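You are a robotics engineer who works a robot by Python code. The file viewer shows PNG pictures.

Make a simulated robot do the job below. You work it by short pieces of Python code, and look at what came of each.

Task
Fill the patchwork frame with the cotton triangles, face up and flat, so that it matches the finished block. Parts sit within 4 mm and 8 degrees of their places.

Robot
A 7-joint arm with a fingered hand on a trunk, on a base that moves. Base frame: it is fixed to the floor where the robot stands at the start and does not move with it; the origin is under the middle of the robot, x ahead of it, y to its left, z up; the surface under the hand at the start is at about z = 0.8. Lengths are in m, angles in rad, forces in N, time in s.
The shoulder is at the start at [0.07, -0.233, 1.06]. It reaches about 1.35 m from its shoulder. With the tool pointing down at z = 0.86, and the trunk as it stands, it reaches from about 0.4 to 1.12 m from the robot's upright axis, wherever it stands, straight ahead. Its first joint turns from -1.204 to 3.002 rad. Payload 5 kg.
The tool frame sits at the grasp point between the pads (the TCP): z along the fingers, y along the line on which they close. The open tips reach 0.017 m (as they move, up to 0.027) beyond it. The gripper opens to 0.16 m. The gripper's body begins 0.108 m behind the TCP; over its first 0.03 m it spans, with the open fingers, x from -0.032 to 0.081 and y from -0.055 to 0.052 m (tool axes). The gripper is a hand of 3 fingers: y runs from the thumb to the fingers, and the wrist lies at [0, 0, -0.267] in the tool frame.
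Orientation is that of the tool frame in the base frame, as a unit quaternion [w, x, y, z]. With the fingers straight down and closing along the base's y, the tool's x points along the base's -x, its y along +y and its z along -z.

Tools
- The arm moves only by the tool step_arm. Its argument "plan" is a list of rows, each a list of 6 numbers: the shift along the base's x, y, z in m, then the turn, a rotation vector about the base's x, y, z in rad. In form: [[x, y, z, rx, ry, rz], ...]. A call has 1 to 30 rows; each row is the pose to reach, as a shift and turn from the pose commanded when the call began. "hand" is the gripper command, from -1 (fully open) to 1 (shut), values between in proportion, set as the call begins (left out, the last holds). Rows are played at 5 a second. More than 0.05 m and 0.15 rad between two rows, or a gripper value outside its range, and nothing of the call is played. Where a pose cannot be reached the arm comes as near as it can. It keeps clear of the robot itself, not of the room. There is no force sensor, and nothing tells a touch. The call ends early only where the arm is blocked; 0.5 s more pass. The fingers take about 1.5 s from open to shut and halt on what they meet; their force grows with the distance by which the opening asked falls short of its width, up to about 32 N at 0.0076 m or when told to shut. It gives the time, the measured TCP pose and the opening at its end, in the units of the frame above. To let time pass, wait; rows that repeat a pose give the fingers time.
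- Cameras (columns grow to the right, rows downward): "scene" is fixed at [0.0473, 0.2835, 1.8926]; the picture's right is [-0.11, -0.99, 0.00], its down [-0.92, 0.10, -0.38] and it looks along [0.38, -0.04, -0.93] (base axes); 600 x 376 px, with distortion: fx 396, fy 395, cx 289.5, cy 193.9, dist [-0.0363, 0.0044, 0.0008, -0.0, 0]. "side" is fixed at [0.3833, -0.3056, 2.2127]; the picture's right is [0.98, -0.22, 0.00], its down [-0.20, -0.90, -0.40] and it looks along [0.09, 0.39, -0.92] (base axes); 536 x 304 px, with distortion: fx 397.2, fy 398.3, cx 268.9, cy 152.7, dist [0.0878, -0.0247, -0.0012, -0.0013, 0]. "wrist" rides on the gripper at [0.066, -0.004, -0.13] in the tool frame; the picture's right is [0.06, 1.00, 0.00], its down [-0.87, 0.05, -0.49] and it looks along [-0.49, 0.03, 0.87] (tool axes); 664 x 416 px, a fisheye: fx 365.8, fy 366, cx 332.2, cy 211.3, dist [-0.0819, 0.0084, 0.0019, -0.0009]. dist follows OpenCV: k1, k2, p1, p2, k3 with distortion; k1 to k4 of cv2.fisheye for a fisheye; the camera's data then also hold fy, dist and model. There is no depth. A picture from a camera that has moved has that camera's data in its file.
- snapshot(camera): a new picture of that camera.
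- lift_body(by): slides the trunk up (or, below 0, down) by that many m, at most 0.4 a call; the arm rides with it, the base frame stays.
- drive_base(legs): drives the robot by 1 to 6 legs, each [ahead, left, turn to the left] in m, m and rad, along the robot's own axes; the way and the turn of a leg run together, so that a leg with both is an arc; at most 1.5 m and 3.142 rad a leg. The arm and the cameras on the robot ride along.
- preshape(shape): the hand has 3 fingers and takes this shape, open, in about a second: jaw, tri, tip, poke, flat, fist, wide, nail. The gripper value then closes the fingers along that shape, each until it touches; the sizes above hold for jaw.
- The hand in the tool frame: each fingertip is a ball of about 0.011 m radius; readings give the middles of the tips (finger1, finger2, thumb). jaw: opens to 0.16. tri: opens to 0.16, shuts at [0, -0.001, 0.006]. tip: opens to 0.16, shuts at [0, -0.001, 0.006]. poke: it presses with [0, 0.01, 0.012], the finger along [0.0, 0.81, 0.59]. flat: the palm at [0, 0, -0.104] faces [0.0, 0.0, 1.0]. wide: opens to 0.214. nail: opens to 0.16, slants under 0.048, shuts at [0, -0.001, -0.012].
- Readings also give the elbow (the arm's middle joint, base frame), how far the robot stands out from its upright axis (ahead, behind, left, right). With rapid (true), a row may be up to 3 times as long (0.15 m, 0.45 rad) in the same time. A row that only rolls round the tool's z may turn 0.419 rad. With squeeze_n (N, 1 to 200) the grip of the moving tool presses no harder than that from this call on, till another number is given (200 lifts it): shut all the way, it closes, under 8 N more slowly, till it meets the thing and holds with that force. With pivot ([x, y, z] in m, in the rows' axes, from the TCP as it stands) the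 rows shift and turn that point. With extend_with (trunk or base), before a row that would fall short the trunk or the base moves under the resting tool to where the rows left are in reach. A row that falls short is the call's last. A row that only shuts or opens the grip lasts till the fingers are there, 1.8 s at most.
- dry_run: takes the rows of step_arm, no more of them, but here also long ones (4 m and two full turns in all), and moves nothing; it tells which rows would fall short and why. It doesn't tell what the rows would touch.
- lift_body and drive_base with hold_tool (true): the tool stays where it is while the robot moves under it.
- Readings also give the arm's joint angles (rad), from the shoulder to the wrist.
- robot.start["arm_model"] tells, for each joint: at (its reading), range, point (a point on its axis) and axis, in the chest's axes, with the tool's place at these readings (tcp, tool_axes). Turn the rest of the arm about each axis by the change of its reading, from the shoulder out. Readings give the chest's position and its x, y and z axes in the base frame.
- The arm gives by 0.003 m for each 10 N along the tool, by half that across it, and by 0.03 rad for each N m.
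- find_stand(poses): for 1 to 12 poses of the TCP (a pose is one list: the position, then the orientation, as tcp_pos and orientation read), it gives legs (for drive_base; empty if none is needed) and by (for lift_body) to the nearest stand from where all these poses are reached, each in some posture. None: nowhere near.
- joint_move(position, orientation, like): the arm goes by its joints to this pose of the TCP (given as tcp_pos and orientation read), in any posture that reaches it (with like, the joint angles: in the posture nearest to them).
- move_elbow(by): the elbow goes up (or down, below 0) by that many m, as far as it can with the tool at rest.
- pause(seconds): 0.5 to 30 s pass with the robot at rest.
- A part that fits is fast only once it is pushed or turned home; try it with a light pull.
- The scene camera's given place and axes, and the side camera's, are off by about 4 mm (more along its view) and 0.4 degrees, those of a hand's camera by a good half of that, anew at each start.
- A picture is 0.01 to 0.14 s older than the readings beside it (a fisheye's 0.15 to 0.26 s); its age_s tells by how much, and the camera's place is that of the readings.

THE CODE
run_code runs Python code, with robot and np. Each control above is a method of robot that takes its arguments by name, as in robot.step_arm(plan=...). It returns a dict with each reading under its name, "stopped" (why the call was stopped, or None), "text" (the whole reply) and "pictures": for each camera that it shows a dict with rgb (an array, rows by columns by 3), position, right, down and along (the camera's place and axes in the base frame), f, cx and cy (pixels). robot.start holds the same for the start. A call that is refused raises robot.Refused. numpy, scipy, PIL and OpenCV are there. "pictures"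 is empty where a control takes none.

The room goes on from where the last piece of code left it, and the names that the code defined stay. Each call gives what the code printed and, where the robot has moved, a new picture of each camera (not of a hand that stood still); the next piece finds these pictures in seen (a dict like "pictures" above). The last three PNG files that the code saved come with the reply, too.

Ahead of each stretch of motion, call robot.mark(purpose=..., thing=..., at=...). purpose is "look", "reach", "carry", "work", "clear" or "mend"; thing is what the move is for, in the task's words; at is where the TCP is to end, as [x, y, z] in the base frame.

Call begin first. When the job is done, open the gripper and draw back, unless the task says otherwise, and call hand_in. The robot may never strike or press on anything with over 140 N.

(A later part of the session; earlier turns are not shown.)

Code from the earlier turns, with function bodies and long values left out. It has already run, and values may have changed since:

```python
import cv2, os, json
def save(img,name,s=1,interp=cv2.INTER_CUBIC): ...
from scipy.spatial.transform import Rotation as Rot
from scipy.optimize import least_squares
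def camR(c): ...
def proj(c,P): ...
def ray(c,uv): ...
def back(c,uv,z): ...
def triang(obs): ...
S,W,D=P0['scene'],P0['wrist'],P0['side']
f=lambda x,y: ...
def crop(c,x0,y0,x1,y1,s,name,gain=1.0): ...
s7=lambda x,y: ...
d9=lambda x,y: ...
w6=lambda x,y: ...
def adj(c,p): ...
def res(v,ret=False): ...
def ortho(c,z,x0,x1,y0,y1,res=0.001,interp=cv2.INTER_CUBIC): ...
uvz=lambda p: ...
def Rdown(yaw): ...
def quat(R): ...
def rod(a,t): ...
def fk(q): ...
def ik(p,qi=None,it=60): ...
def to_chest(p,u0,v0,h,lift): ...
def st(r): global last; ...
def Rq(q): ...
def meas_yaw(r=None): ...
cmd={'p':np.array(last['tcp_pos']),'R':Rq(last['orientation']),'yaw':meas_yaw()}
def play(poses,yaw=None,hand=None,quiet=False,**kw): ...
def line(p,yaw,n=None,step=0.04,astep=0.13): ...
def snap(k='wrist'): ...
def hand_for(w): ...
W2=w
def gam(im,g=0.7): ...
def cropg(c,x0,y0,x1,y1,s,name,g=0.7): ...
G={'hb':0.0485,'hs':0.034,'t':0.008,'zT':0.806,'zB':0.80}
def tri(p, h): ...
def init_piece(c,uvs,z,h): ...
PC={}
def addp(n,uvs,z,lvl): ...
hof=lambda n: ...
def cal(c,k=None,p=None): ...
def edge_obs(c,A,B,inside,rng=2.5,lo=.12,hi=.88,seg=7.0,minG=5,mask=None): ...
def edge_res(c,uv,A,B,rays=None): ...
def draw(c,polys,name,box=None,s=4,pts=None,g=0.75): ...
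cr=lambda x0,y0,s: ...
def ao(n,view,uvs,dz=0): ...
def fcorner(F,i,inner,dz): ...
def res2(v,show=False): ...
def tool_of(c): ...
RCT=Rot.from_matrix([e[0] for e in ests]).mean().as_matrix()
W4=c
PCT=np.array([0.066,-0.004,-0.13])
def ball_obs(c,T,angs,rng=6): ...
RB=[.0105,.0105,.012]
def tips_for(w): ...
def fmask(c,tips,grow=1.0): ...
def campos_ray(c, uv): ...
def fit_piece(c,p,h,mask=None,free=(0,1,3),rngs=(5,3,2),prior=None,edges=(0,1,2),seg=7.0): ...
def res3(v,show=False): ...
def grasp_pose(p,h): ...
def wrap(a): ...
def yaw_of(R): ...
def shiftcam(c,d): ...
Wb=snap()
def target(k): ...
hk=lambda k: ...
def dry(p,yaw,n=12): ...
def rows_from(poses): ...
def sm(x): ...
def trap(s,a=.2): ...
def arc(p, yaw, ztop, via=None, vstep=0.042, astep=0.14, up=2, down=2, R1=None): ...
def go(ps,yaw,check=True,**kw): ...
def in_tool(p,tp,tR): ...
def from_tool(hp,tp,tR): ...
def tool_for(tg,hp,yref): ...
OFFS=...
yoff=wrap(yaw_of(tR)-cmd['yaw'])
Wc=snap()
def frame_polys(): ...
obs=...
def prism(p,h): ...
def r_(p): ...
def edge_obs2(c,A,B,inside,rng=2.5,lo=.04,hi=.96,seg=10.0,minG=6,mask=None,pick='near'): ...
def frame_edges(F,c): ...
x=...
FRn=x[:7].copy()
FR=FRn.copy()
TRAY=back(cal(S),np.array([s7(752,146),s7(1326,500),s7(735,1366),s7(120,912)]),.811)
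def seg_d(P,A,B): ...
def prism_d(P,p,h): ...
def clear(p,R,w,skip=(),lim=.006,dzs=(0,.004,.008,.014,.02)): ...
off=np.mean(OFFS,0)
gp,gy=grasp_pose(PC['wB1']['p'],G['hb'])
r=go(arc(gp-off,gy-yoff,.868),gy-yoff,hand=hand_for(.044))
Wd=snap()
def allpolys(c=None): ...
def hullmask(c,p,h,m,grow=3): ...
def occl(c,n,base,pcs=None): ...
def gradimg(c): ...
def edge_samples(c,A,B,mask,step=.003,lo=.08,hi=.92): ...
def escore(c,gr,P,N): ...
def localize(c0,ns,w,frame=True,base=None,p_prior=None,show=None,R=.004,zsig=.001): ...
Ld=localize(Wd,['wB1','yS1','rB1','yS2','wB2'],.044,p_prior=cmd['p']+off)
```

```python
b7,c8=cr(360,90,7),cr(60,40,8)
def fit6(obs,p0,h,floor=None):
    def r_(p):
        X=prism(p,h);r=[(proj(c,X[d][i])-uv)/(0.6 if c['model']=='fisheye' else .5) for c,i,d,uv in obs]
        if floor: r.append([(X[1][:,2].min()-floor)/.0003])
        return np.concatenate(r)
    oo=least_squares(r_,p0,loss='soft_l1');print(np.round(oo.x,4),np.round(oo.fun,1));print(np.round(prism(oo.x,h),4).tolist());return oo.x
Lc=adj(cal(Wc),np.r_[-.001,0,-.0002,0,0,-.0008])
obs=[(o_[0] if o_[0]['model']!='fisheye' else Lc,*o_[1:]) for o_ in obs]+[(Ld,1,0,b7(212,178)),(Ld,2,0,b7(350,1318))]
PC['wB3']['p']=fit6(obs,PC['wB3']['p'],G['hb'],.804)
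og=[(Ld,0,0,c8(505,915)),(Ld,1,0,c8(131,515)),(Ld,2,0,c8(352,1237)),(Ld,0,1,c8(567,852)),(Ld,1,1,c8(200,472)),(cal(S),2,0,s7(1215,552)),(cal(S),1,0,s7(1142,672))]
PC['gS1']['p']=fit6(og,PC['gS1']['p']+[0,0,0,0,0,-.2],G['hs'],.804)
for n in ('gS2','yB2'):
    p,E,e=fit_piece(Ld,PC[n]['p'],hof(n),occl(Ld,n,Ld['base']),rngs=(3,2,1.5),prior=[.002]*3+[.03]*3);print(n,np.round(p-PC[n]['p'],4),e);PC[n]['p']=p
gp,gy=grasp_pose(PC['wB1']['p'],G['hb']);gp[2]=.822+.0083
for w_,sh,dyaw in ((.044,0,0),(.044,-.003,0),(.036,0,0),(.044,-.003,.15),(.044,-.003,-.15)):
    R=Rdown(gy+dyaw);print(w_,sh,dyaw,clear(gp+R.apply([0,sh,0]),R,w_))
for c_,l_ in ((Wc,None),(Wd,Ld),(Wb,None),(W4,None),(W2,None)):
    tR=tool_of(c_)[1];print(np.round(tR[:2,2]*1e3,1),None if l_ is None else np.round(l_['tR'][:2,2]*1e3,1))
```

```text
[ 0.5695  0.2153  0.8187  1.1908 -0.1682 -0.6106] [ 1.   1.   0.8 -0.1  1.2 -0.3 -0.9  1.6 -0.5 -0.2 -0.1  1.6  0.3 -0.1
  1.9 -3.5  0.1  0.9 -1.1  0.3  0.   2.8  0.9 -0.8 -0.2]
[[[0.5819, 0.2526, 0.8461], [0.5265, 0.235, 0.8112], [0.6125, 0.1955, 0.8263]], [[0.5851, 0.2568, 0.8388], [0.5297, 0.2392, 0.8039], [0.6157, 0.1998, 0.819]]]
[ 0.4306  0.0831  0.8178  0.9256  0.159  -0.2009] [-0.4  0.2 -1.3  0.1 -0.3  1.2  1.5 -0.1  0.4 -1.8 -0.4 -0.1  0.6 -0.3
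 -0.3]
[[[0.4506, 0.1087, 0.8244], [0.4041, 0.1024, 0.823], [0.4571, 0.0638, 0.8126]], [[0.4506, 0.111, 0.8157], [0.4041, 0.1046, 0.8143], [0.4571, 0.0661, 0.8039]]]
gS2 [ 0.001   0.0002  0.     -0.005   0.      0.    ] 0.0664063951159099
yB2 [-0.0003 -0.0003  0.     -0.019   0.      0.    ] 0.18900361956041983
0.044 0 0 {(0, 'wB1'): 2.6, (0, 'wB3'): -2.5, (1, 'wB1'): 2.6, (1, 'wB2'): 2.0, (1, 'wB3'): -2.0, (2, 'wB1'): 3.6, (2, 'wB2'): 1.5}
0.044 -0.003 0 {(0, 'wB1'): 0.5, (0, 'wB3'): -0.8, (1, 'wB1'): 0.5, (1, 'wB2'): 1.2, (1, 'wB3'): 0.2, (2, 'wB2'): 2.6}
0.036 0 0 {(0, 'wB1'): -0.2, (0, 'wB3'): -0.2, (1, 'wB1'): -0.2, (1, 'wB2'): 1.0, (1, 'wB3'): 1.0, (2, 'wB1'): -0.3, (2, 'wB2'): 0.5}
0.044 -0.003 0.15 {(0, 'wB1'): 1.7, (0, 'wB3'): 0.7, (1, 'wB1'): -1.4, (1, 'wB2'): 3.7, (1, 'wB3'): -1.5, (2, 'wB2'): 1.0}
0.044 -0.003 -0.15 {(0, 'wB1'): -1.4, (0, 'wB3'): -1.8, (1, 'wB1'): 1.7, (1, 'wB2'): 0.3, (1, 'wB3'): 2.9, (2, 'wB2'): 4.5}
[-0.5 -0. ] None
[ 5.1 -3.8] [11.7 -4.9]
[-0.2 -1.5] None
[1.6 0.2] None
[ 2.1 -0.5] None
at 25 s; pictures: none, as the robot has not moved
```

```python
def held(c0,hp,h,w,free=(0,1,2,3),rngs=(4,2.5,1.5),prior=None):
    # pose of the held piece in a level frame that rides with the tool
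    tp,tR=tool_of(c0);cc=cal(c0);yw=yaw_of(tR);R0=Rdown(yw).as_matrix();Q=R0@tR.T
    c2=dict(cc);c2['right'],c2['down'],c2['along']=camR(cc)@Q.T;c2['position']=tp+Q@(cc['position']-tp)
    m=fmask(c0,tips_for(w),1.05);p0=from_tool(hp,tp,R0)
    if len(hp)>4: p0[4:]=hp[4:]
    p,E,e=fit_piece(c2,p0,h,m,free=free,rngs=rngs,prior=prior)
    out=np.r_[in_tool(p,tp,R0),p[4:]]
    im=draw(c2,[tri(p,h)],None,(220,55,450,295),3,np.vstack([u[1] for u in E]) if E else None,g=.55)
    return out,e,im
R=Rdown(gy);gp2=gp+R.apply([0,-.003,0]);tgt=cmd['p']+gp2-Ld['tp'];yw=cmd['yaw']+wrap(gy-yaw_of(Ld['tR']))
robot.mark(purpose='reach',thing='big white cotton triangle on top of the pair',at=gp2.tolist())
z0=cmd['p'][2];ps=[(np.r_[tgt[:2],z0+(tgt[2]-z0)*s],Rdown(yw)) for s in (.25,.55,.8,.95,1)]
r=play(ps,yw);print(r['fingertips']);We=snap()
h0,e,im0=held(We,np.array([0,-.0157,.0083,0]),G['hb'],.044);print(np.round(h0*1e3,1),e)
r=play([ps[-1]],hand=1,squeeze_n=1.5);print(r['fingertips']);Wf=snap()
h1,e,im1=held(Wf,np.array([0,-.0185,.0083,0]),G['hb'],.036);print(np.round(h1*1e3,1),e)
save(np.hstack([im0,im1]),'a.png')
```

```text
t 26.7 stopped None tcp [0.528, 0.1957, 0.8307] q [0.001, 0.33, 0.944, 0.0] open 0.0437 elbow uvz [0.6257 0.3375 1.3621] J [1.595, 0.869, -2.019, 2.051, -1.183, -0.188, 2.683]
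[[0.0155, 0.0317, 0.0058], [-0.0154, 0.0317, 0.0066], [-0.0001, -0.0334, 0.006]]
[  0.3 -14.8   6.5 -15.7   0.    0. ] 0.23089890667680263
t 27.9 stopped None tcp [0.5282, 0.1958, 0.8302] q [0.002, 0.33, 0.944, -0.001] open 0.0363 elbow uvz [0.6257 0.3375 1.3621] J [1.595, 0.869, -2.019, 2.049, -1.185, -0.187, 2.683]
[[0.0146, 0.0284, 0.0059], [-0.0147, 0.0284, 0.0056], [0.0004, -0.0299, 0.0052]]
[  0.1 -18.8   7.5 -19.7   0.    0. ] 0.3405713956632283
at 28 s; pictures: scene, wrist, side, a.png
```

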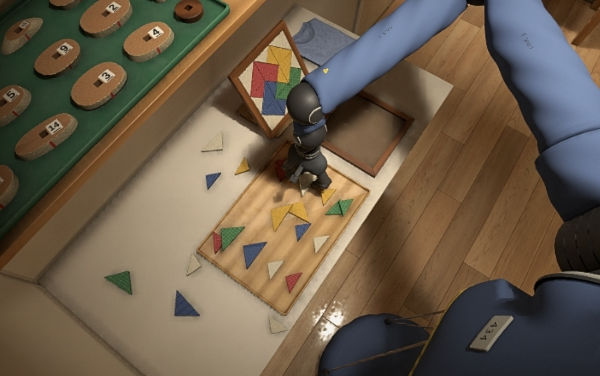

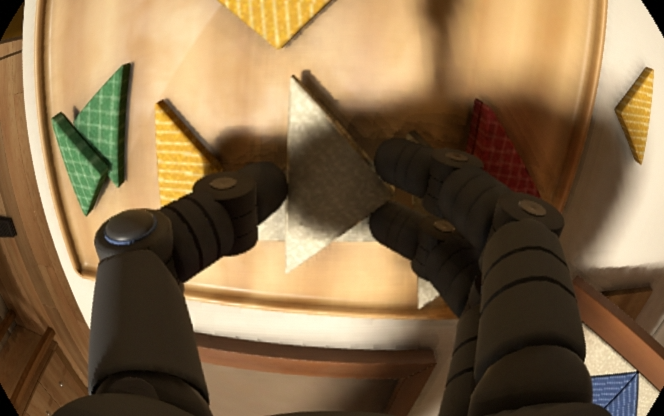

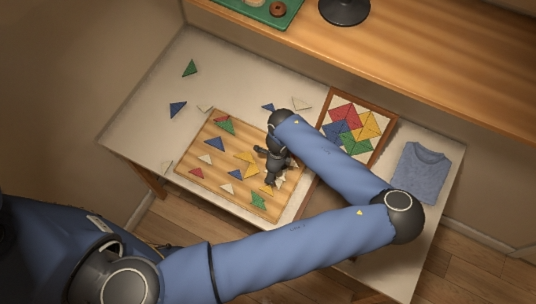

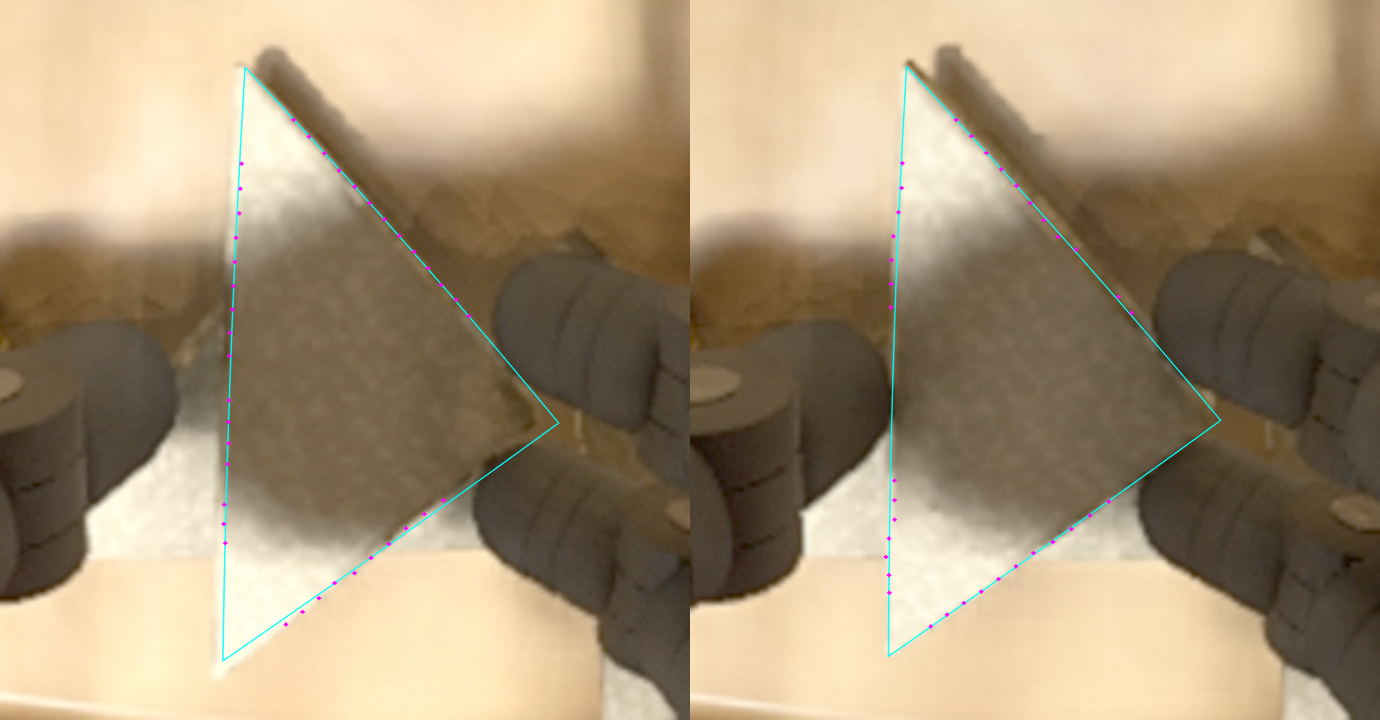

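```python
robot.mark(purpose='carry',thing='big white cotton triangle',at=(cmd['p']+off+[0,0,.005]).tolist())
r=play(line(cmd['p']+[0,0,.005],cmd['yaw'],n=2),cmd['yaw']);print(r['fingertips'])
ims=[];c1=snap()
r=st(robot.pause(seconds=1.5));print(r['fingertips']);c2=snap()
for c_ in (c1,c2):
    h,e,im=held(c_,h1,G['hb'],.036);ims.append(im);print(np.round(h*1e3,1),e)
    h,e,im=held(c_,h1,G['hb'],.036,free=(0,1,2,3,4,5),prior=[.01,.01,.01,.1,.1,.1]);print(np.round(h*1e3,1),e)
save(np.hstack(ims),'a.png')
```

```text
t 28.5 stopped None tcp [0.5261, 0.195, 0.8355] q [0.002, 0.33, 0.944, -0.001] open 0.0367 elbow uvz [0.6251 0.3372 1.3625] J [1.6, 0.869, -2.014, 2.054, -1.19, -0.182, 2.686]
[[0.0146, 0.0284, 0.0059], [-0.0147, 0.0284, 0.0056], [0.0004, -0.0299, 0.0052]]
t 30.0 stopped None tcp [0.5261, 0.1951, 0.8353] q [0.002, 0.33, 0.944, -0.001] open 0.0367 elbow uvz [0.6251 0.3372 1.3625] J [1.6, 0.869, -2.014, 2.054, -1.19, -0.182, 2.686]
[[0.0146, 0.0284, 0.0059], [-0.0147, 0.0284, 0.0056], [0.0004, -0.0299, 0.0052]]
[ -0.7 -18.5   8.3 -26.    0.    0. ] 0.2515646226586202
[-1.200e+00 -1.920e+01  1.380e+01 -2.000e-01 -1.001e+02 -2.043e+02] 0.35232143837378105
[ -0.7 -18.6   8.3 -27.1   0.    0. ] 0.22531759224919493
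[  -1.3  -19.2   13.9   -2.9 -102.7 -192.3] 0.2687810532724361
at 30 s; pictures: scene, wrist, side, a.png
```

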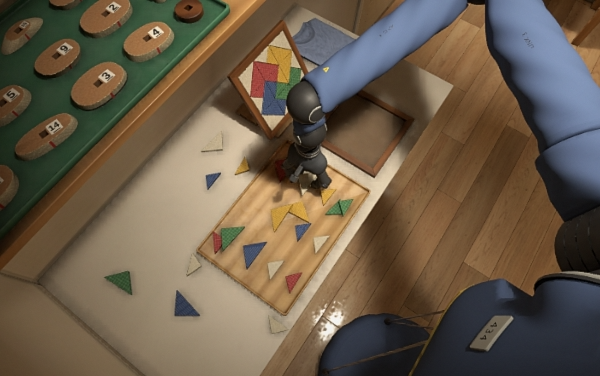

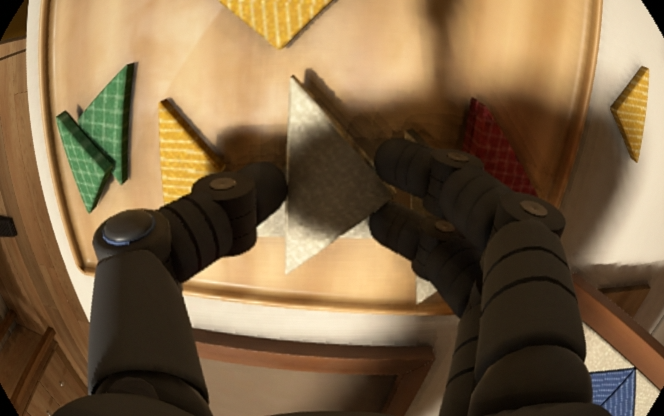

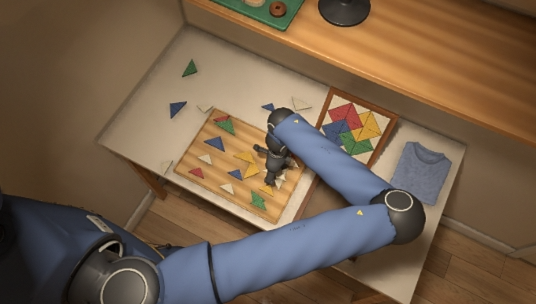

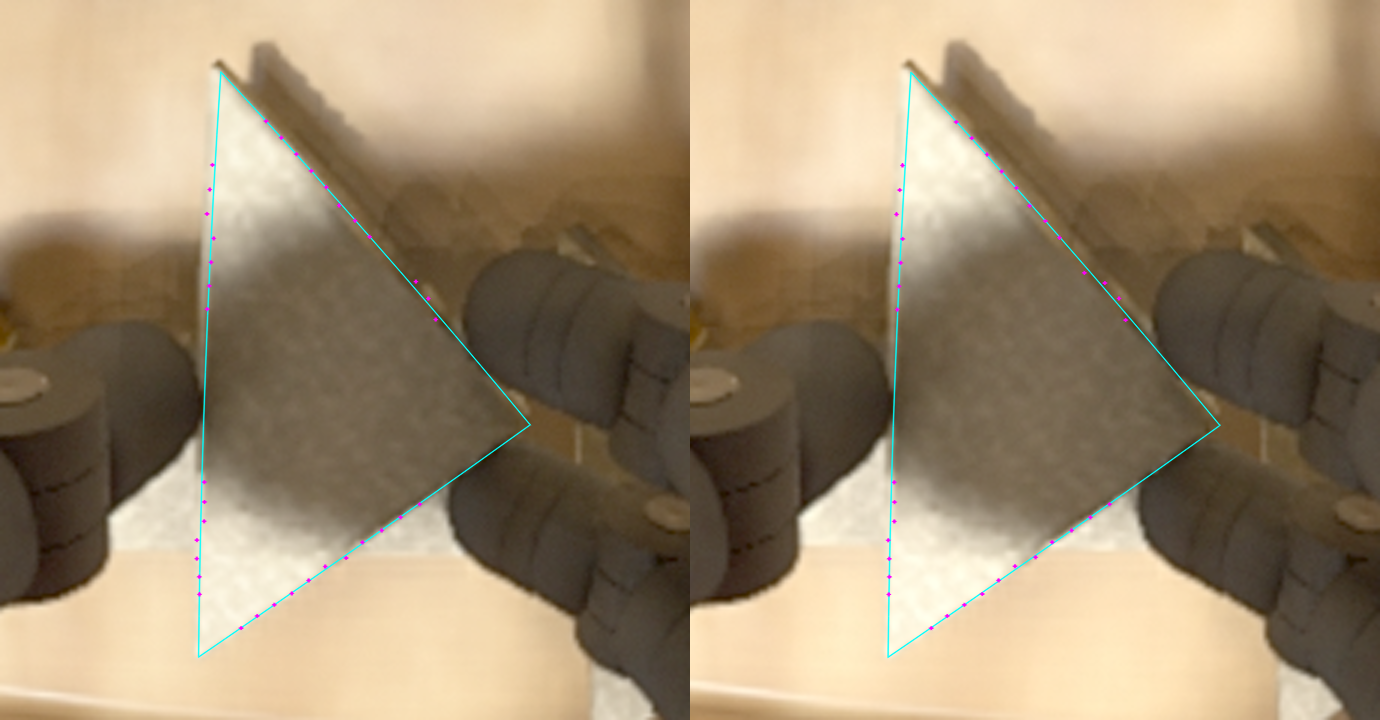

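```python
def featimg(c):
    im=c['rgb'].astype(np.float32);l=np.log(im+12);Y=l.mean(2)
    F=np.dstack([Y,2.5*(l[...,0]-l[...,2])/2,2.5*(l[...,1]-(l[...,0]+l[...,2])/2)*.8])
    F=cv2.GaussianBlur(F,(0,0),.7)
    return cv2.Sobel(F,cv2.CV_32F,1,0,ksize=3)/8,cv2.Sobel(F,cv2.CV_32F,0,1,ksize=3)/8
def samp(im,q):
    q=q.astype(np.float32);return cv2.remap(im,q[...,0],q[...,1],cv2.INTER_CUBIC)
from scipy.optimize import minimize
def fit_max(c,p,h,mask,free=(0,1,3),R=.0015,Ra=.04,ft=None,zsig=.001):
    # pose that puts the whole outline on the sharpest colour steps
    ft=ft or featimg(c);p=np.array(p,float);X=tri(p,h);T=[];N=[];I=[]
    for i in range(3):
        A,B=X[i],X[(i+1)%3];P,n=edge_samples(c,A,B,mask,step=.001,lo=.04,hi=.96);T.append((P-A)@(B-A)/((B-A)@(B-A)));N.append(n);I.append(np.full(len(P),i))
    T=np.concatenate(T);N=np.vstack(N);I=np.concatenate(I)
    if len(T)<15: return p,0,None
    K=np.abs(np.arange(len(T))[:,None]-np.arange(len(T))[None])<=3;K=K&(I[:,None]==I[None])&(np.abs(T[:,None]-T[None])<.1);K=K/K.sum(1,keepdims=True)
    def pts(q):
        Y=tri(q,h);return Y[I]+(Y[(I+1)%3]-Y[I])*T[:,None]
    def sc(qs):
        uv=proj(c,np.array([pts(q) for q in qs]));g=samp(ft[0],uv)*N[None,:,:1]+samp(ft[1],uv)*N[None,:,1:]
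        g=np.einsum('ab,nbc->nac',K,g);return (np.linalg.norm(g,axis=2)**.6).mean(1)
    gx=np.arange(-R,R+1e-9,.0004);ga=np.arange(-Ra,Ra+1e-9,.01);d=np.array([np.cos(p[3]),np.sin(p[3])])*h/3
    qs=[]
    for a in gx:
        for b in gx:
            for t in ga:
                q=p.copy();q[3]+=t;q[:2]+=np.array([a,b])+d-np.array([np.cos(q[3]),np.sin(q[3])])*h/3;qs.append(q)
    s=np.concatenate([sc(qs[i:i+400]) for i in range(0,len(qs),400)]);q0_=qs[int(np.argmax(s))];free=list(free);scl=np.array([1e-3,1e-3,2e-3,.02,.05,.05])[free];s0=s.max()
    def f_(x):
        q=q0_.copy();q[free]+=x*scl;return -sc([q])[0]/s0+.01*((q[2]-p[2])/zsig)**2+.002*((q[4]-p[4])**2+(q[5]-p[5])**2)/.03**2
    oo=minimize(f_,np.zeros(len(free)),method='Nelder-Mead',options={'initial_simplex':np.vstack([np.zeros(len(free)),np.eye(len(free))*.25]),'xatol':.01,'fatol':1e-5})
    q=q0_.copy();q[free]+=oo.x*scl
    return q,float(-oo.fun*s0),[int((I==i).sum()) for i in range(3)]
def held(c0,hp,h,w,free=(0,1,3),R=.0016,Ra=.05,zsig=.001):
    tp,tR=tool_of(c0);cc=cal(c0);yw=yaw_of(tR);R0=Rdown(yw).as_matrix();Q=R0@tR.T
    c2=dict(cc);c2['right'],c2['down'],c2['along']=camR(cc)@Q.T;c2['position']=tp+Q@(cc['position']-tp)
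    m=fmask(c0,tips_for(w),1.03);p0=from_tool(hp,tp,R0)
    if len(hp)>4: p0[4:]=hp[4:]
    p,e,n=fit_max(c2,p0,h,m,free=free,R=R,Ra=Ra,zsig=zsig)
    out=np.r_[in_tool(p,tp,R0),p[4:]]
    im=draw(c2,[tri(p,h)],None,(220,55,450,295),3,g=.55)
    return out,round(e,3),im
for c_ in (Wb,Wf,c1,c2):
    for fr in ((0,1,3),(0,1,2,3)):
        h,e,im=held(c_,np.array([0,-.0186,.008 if c_ is not Wb else .0103,0]),G['hb'],.036,free=fr,zsig=.003);print(np.round(h*1e3,1),e)
HP=held(c2,np.array([0,-.0186,.008,0]),G['hb'],.036)[0]
off=np.array([-.003,.0008,.0008])
tg=target('wFL');tpos,ty=tool_for(tg+[0,0,.014,0,0,0],HP,0.07)
robot.mark(purpose='carry',thing='big white cotton triangle',at=tpos.tolist())
r=go(arc(tpos-off,ty-yoff,.865),ty-yoff);print(r['fingertips'])
Wg=snap()
for fr in ((0,1,3),(0,1,2,3)):
    h,e,im=held(Wg,HP,G['hb'],.036,free=fr,zsig=.003);print(np.round(h*1e3,1),e)
save(im,'a.png')
```

```text
[ -0.3 -18.5  10.3   3.8   0.    0. ] 0.309
[ -0.1 -18.5   9.6   3.8   0.    0. ] 0.311
[  0.1 -18.6   8.  -13.7   0.    0. ] 0.286
[  1.3 -19.1   5.5 -15.6   0.    0. ] 0.304
[ -0.9 -19.4   8.  -17.7   0.    0. ] 0.286
[  0.5 -19.4   5.6 -28.6   0.    0. ] 0.307
[ -0.2 -18.4   8.  -17.3   0.    0. ] 0.297
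[  0.1 -18.5   7.4 -15.7   0.    0. ] 0.298
t 32.5 stopped None tcp [0.6895, 0.1171, 0.835] q [-0.001, -0.044, 0.999, 0.001] open 0.0367 elbow uvz [0.7002 0.2453 1.3811] J [1.676, 1.068, -2.096, 1.862, -1.143, -0.079, 1.545]
[[0.0146, 0.0284, 0.0059], [-0.0147, 0.0284, 0.0056], [0.0004, -0.0299, 0.0052]]
[ -1.9 -19.6   8.  -16.    0.    0. ] 0.401
[  2.1 -19.1   3.  -16.2   0.    0. ] 0.513
at 32 s; pictures: scene, wrist, side, a.png
```

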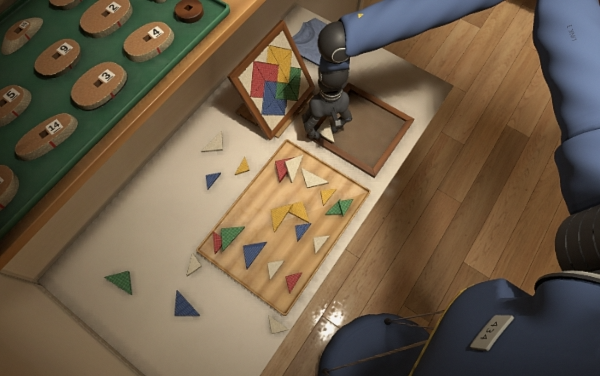

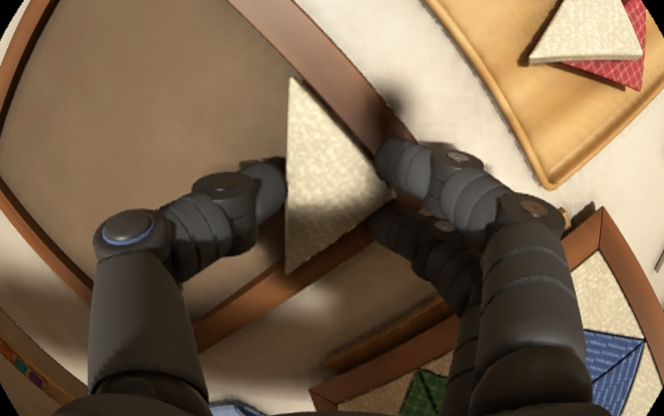

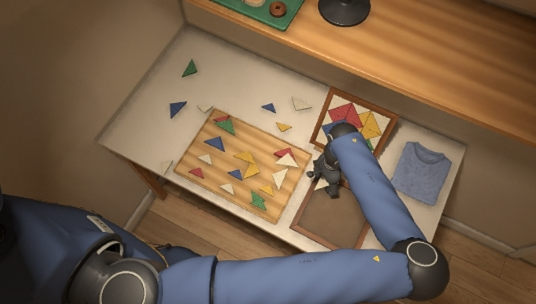

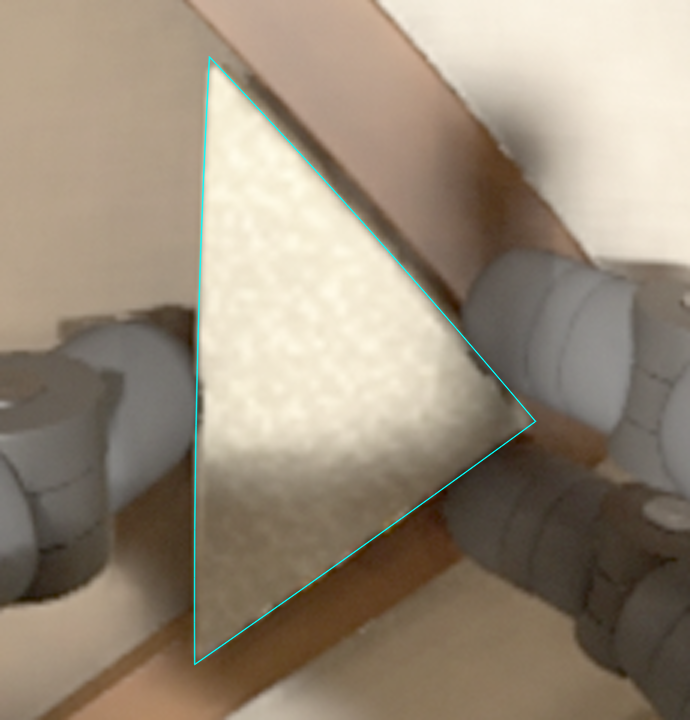

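```python
def featimg(c):
    im=c['rgb'].astype(np.float32);Y=im.mean(2);sc_=cv2.GaussianBlur(Y,(0,0),6)+25
    F=np.dstack([Y,1.2*(im[...,0]-im[...,2]),1.6*(im[...,1]-(im[...,0]+im[...,2])/2)]);F=cv2.GaussianBlur(F,(0,0),.5)
    return cv2.Sobel(F,cv2.CV_32F,1,0,ksize=3)/8/sc_[...,None],cv2.Sobel(F,cv2.CV_32F,0,1,ksize=3)/8/sc_[...,None]
ims=[]
for c_ in (Wb,Wf,c1,c2,Wg):
    for fr in ((0,1,3),(0,1,2,3)):
        h,e,im=held(c_,np.array([0,-.0186,.008 if c_ is not Wb else .0103,0]),G['hb'],.036,free=fr,zsig=.003);print(np.round(h*1e3,1),e)
cropg(Wg,270,65,410,285,7,'a.png',.8)
Lg=localize(Wg,['rB1'],.036,base=hullmask(cal(Wg),from_tool(HP,*tool_of(Wg)),G['hb'],fmask(Wg,tips_for(.036),1.1),3),p_prior=cmd['p']+off)
draw(Lg,frame_polys()+[tri(target('wFL'),G['hb'])],'b.png',s=3,pts=np.vstack([e[3] for e in Lg['EE']]));
```

```text
[ -0.5 -18.5  10.3   4.1   0.    0. ] 0.255
[ -0.3 -18.5   9.7   3.3   0.    0. ] 0.256
[ -0.  -18.5   8.  -13.    0.    0. ] 0.246
[  1.2 -19.1   5.6 -13.1   0.    0. ] 0.259
[ -0.4 -18.4   8.  -17.    0.    0. ] 0.258
[ -0.2 -18.5   7.7 -17.5   0.    0. ] 0.258
[ -0.3 -18.4   8.  -17.3   0.    0. ] 0.267
[ -0.3 -18.5   7.8 -17.3   0.    0. ] 0.267
[  1.  -19.5   8.  -16.7   0.    0. ] 0.343
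[  1.7 -19.1   3.6 -16.8   0.    0. ] 0.431
loc shift mm [ 0.1 -2.2 -0.2] rot mrad [ 0. -1.  7.] n 79 med 0.11 tp-cmd [-3.3  0.2 -0.2] yaw-cmd 1.1
at 32 s; pictures: a.png, b.png
```

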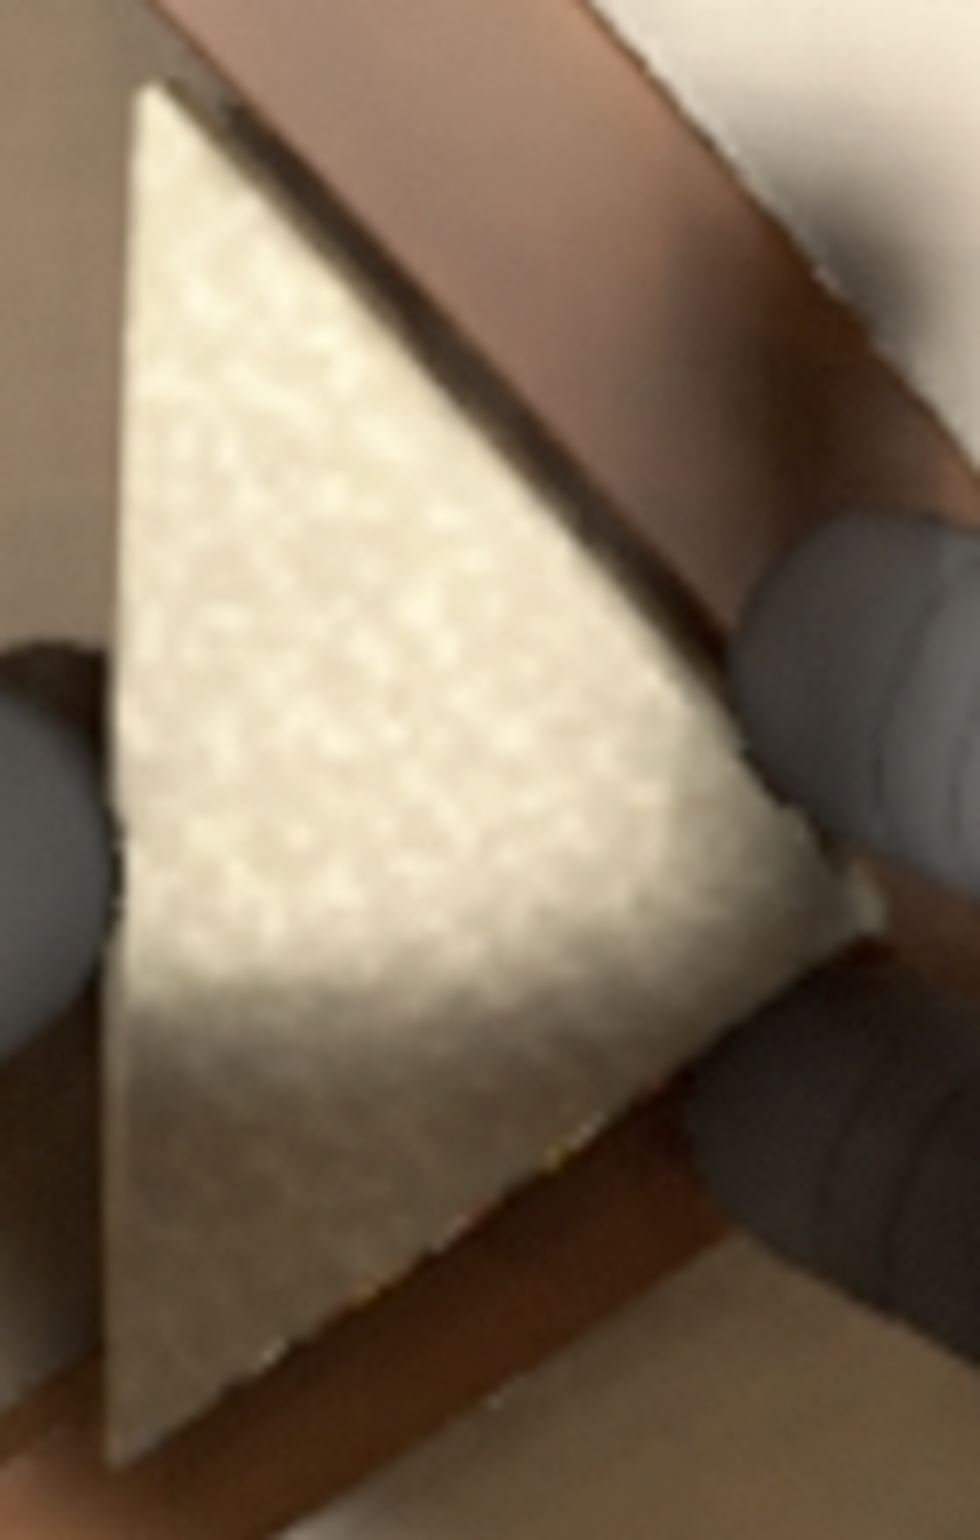

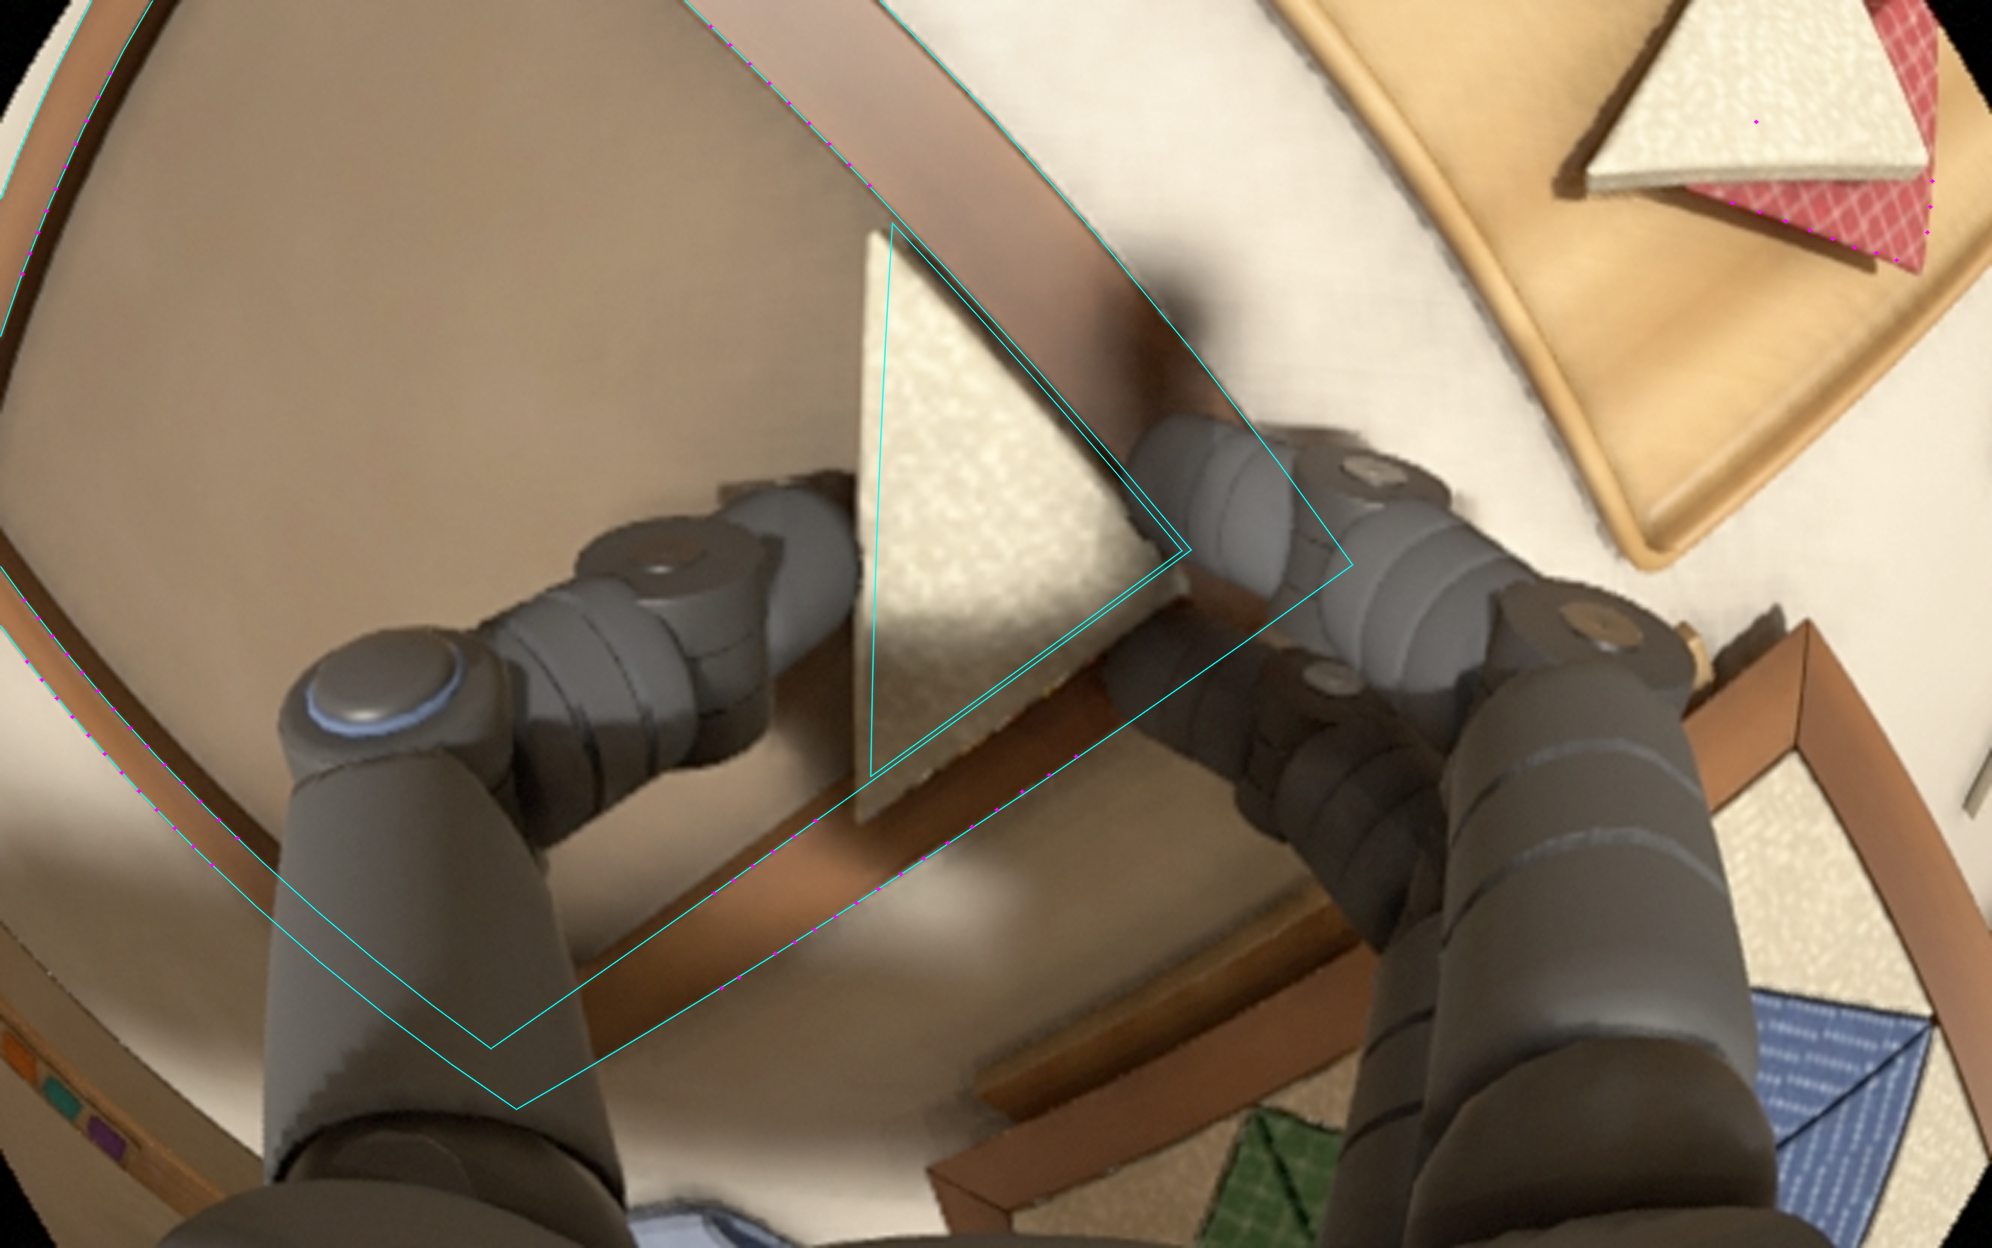

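```python
def fit_max(c,p,h,mask,free=(0,1,3),R=.0015,Ra=.04,ft=None,zsig=.001,sides=True,tsig=.03):
    ft=ft or featimg(c);p=np.array(p,float);X,Xb=prism(p,h);T=[];N=[];I=[];Dn=[]
    nz=(X[0]-Xb[0])/G['t']
    for i in range(3):
        j=(i+1)%3;no=np.cross(X[j]-X[i],nz);no/=np.linalg.norm(no);dv=c['position']-X[i];s=dv@no/(dv@nz)
        for d in ((0,1) if (s>.04 and sides) else (0,)):
            A,B=(X,Xb)[d][i],(X,Xb)[d][j];P,n=edge_samples(c,A,B,mask,step=.001,lo=.04,hi=.96);T.append((P-A)@(B-A)/((B-A)@(B-A)));N.append(n);I.append(np.full(len(P),i));Dn.append(np.full(len(P),d))
    T=np.concatenate(T);N=np.vstack(N);I=np.concatenate(I);Dn=np.concatenate(Dn)
    if len(T)<15: return p,0,None
    K=np.abs(np.arange(len(T))[:,None]-np.arange(len(T))[None])<=3;K=K&(I[:,None]==I[None])&(Dn[:,None]==Dn[None]);K=(K/K.sum(1,keepdims=True)).astype(np.float32)
    def pts(q):
        Y=np.array(prism(q,h));return Y[Dn,I]+(Y[Dn,(I+1)%3]-Y[Dn,I])*T[:,None]
    def sc(qs):
        uv=proj(c,np.array([pts(q) for q in qs]));g=samp(ft[0],uv)*N[None,:,:1]+samp(ft[1],uv)*N[None,:,1:]
        g=np.matmul(K[None],g.astype(np.float32));return (np.linalg.norm(g,axis=2)**.6).mean(1)
    n_=int(round(R/.0004));gx=np.arange(-n_,n_+1)*.0004;ga=np.arange(-Ra,Ra+1e-9,.01);d=np.array([np.cos(p[3]),np.sin(p[3])])*h/3
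    qs=[]
    for a in gx:
        for b in gx:
            for t in ga:
                q=p.copy();q[3]+=t;q[:2]+=np.array([a,b])+d-np.array([np.cos(q[3]),np.sin(q[3])])*h/3;qs.append(q)
    s=np.concatenate([sc(qs[i:i+400]) for i in range(0,len(qs),400)]);q0_=qs[int(np.argmax(s))];free=list(free);scl=np.array([1e-3,1e-3,2e-3,.02,.05,.05])[free];s0=s.max()
    def f_(x):
        q=q0_.copy();q[free]+=x*scl;return -sc([q])[0]/s0+.01*((q[2]-p[2])/zsig)**2+.002*((q[4]-p[4])**2+(q[5]-p[5])**2)/tsig**2
    oo=minimize(f_,np.zeros(len(free)),method='Nelder-Mead',options={'initial_simplex':np.vstack([np.zeros(len(free)),np.eye(len(free))*.25]),'xatol':.01,'fatol':1e-5})
    q=q0_.copy();q[free]+=oo.x*scl
    return q,float(-oo.fun*s0),[int((I==i).sum()) for i in range(3)]
for c_ in (Wb,Wf,c2,Wg):
    for z_ in (.005,.0065,.008,.0095,.011):
        h,e,im=held(c_,np.array([0,-.0186,z_,0]),G['hb'],.036,R=.002);print(np.round(h[:4]*1e3,1),e,end=' | ')
    print()
def nominal(c0,p,R):
    # the picture with its camera put where the commanded pose says
    c=dict(c0);R=R.as_matrix() if hasattr(R,'as_matrix') else R;c['position']=p+R@PCT;c['right'],c['down'],c['along']=(R@RCT).T;return c
h,e,im=held(Wg,np.array([0,-.0186,.007,-.017]),G['hb'],.036,free=(0,1,2,3),zsig=.003);print(np.round(h*1e3,1),e)
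tp,tR=tool_of(Wg);X=prism(from_tool(h,tp,tR),G['hb']);draw(cal(Wg),list(X),'a.png',(270,65,410,285),7);
```

```text
[  0.7 -18.3   5.   -0.9] 0.212 | [  0.5 -18.4   6.5  -0.4] 0.228 | [  0.2 -18.5   8.    0.2] 0.239 | [ -0.3 -18.5   9.5   1.6] 0.248 | [ -0.8 -18.5  11.    3.7] 0.244 | 
[  1.3 -19.2   5.  -13.1] 0.255 | [  0.7 -19.    6.5 -12.6] 0.253 | [ -0.  -18.6   8.  -12.3] 0.246 | [ -1.7 -19.3   9.5 -13.1] 0.237 | [ -2.5 -18.9  11.  -14.5] 0.236 | 
[  1.1 -19.2   5.  -12.5] 0.274 | [  0.5 -19.    6.5 -10.4] 0.263 | [ -1.3 -19.5   8.  -13. ] 0.263 | [ -2.  -19.4   9.5  -9.3] 0.25 | [ -2.8 -18.8  11.  -18.2] 0.253 | 
[  0.8 -19.2   5.  -18.2] 0.381 | [ -0.7 -19.4   6.5 -16.9] 0.382 | [ -1.3 -19.4   8.  -16.4] 0.365 | [ -2.  -19.4   9.5 -16.2] 0.326 | [  0.5 -19.9  11.  -17.3] 0.31 | 
[ -0.6 -19.4   6.3 -17.1   0.    0. ] 0.382
at 32 s; pictures: a.png
```

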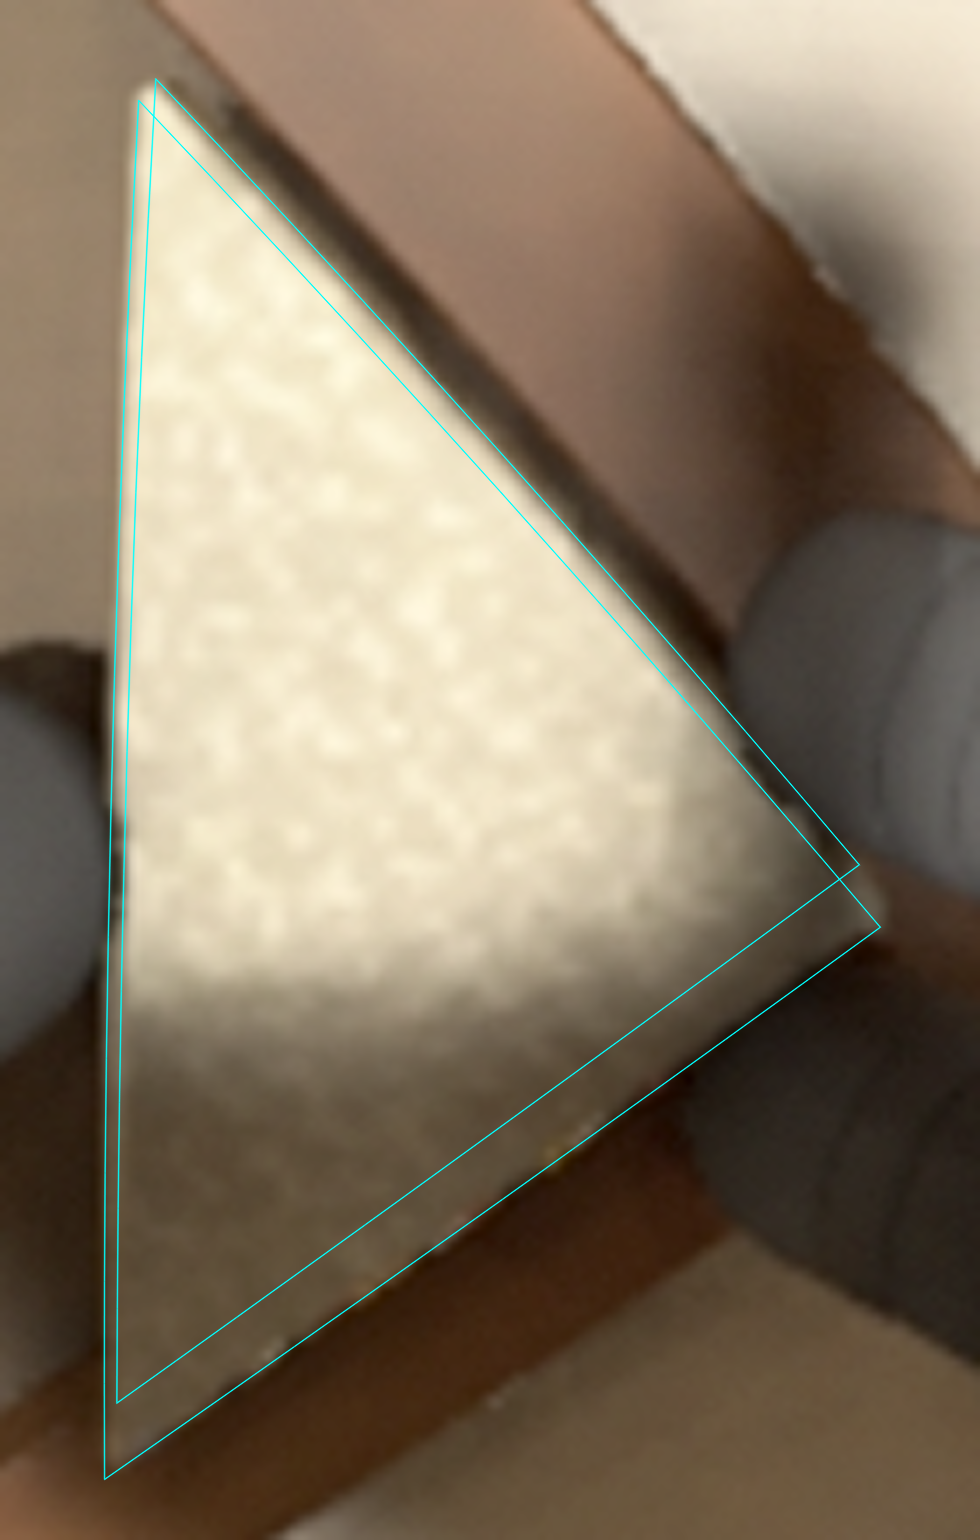

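```python
HP=np.array([.0004,-.0192,.0063,-.015])
tg=target('wFL');tpos,ty=tool_for(tg,HP,0.07);tpos[2]=.8300
d=tpos-Lg['tp'];dy=wrap(ty-yaw_of(Lg['tR']));print(np.round(d*1e3,2),dy)
robot.mark(purpose='carry',thing='big white cotton triangle',at=tpos.tolist())
yw=cmd['yaw']+dy;tgt=cmd['p']+d;z0=cmd['p'][2]
r=play([(np.r_[tgt[:2],z0+(tgt[2]-z0)*s],Rdown(yw)) for s in (.6,1)],yw)
def loc(c0,ns,w,hp=None,h=None,**kw):
    c=nominal(c0,cmd['p']+off,Rot.from_euler('z',yoff)*cmd['R']);base=fmask(c,tips_for(w),1.08)
    if hp is not None: hullmask(cal(c),from_tool(hp,*tool_of(c)),h,base,3)
    return localize(c,ns,w,base=base,**kw)
Wh=snap();Lh=loc(Wh,[],.036,HP,G['hb'])
pw=from_tool(HP,Lh['tp'],Lh['tR']);err=pw-tg;print('err',np.round(err[:4]*1e3,2),'tp',Lh['tp'])
draw(Lh,frame_polys()+[tri(tg,G['hb']),tri(pw,G['hb'])],'a.png',(220,30,460,320),5);
```

```text
[ 0.85  1.38 -3.99] -0.0053412855274515
t 33.1 stopped None tcp [0.691, 0.1197, 0.8333] q [0.0, -0.044, 0.999, 0.001] open 0.0369 elbow uvz [0.6948 0.248  1.3792] J [1.67, 1.065, -2.094, 1.855, -1.138, -0.08, 1.541]
loc shift mm [ 0.2 -0.5  0.2] rot mrad [ 0.1 -3.7  0.5] n 79 med 0.06 tp-cmd [-2.3  0.4  1.2] yaw-cmd -1.4
err [ 0.91  0.16 12.12 -2.49] tp [0.69053332 0.11839509 0.83141654]
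at 33 s; pictures: scene, wrist, side, a.png
```

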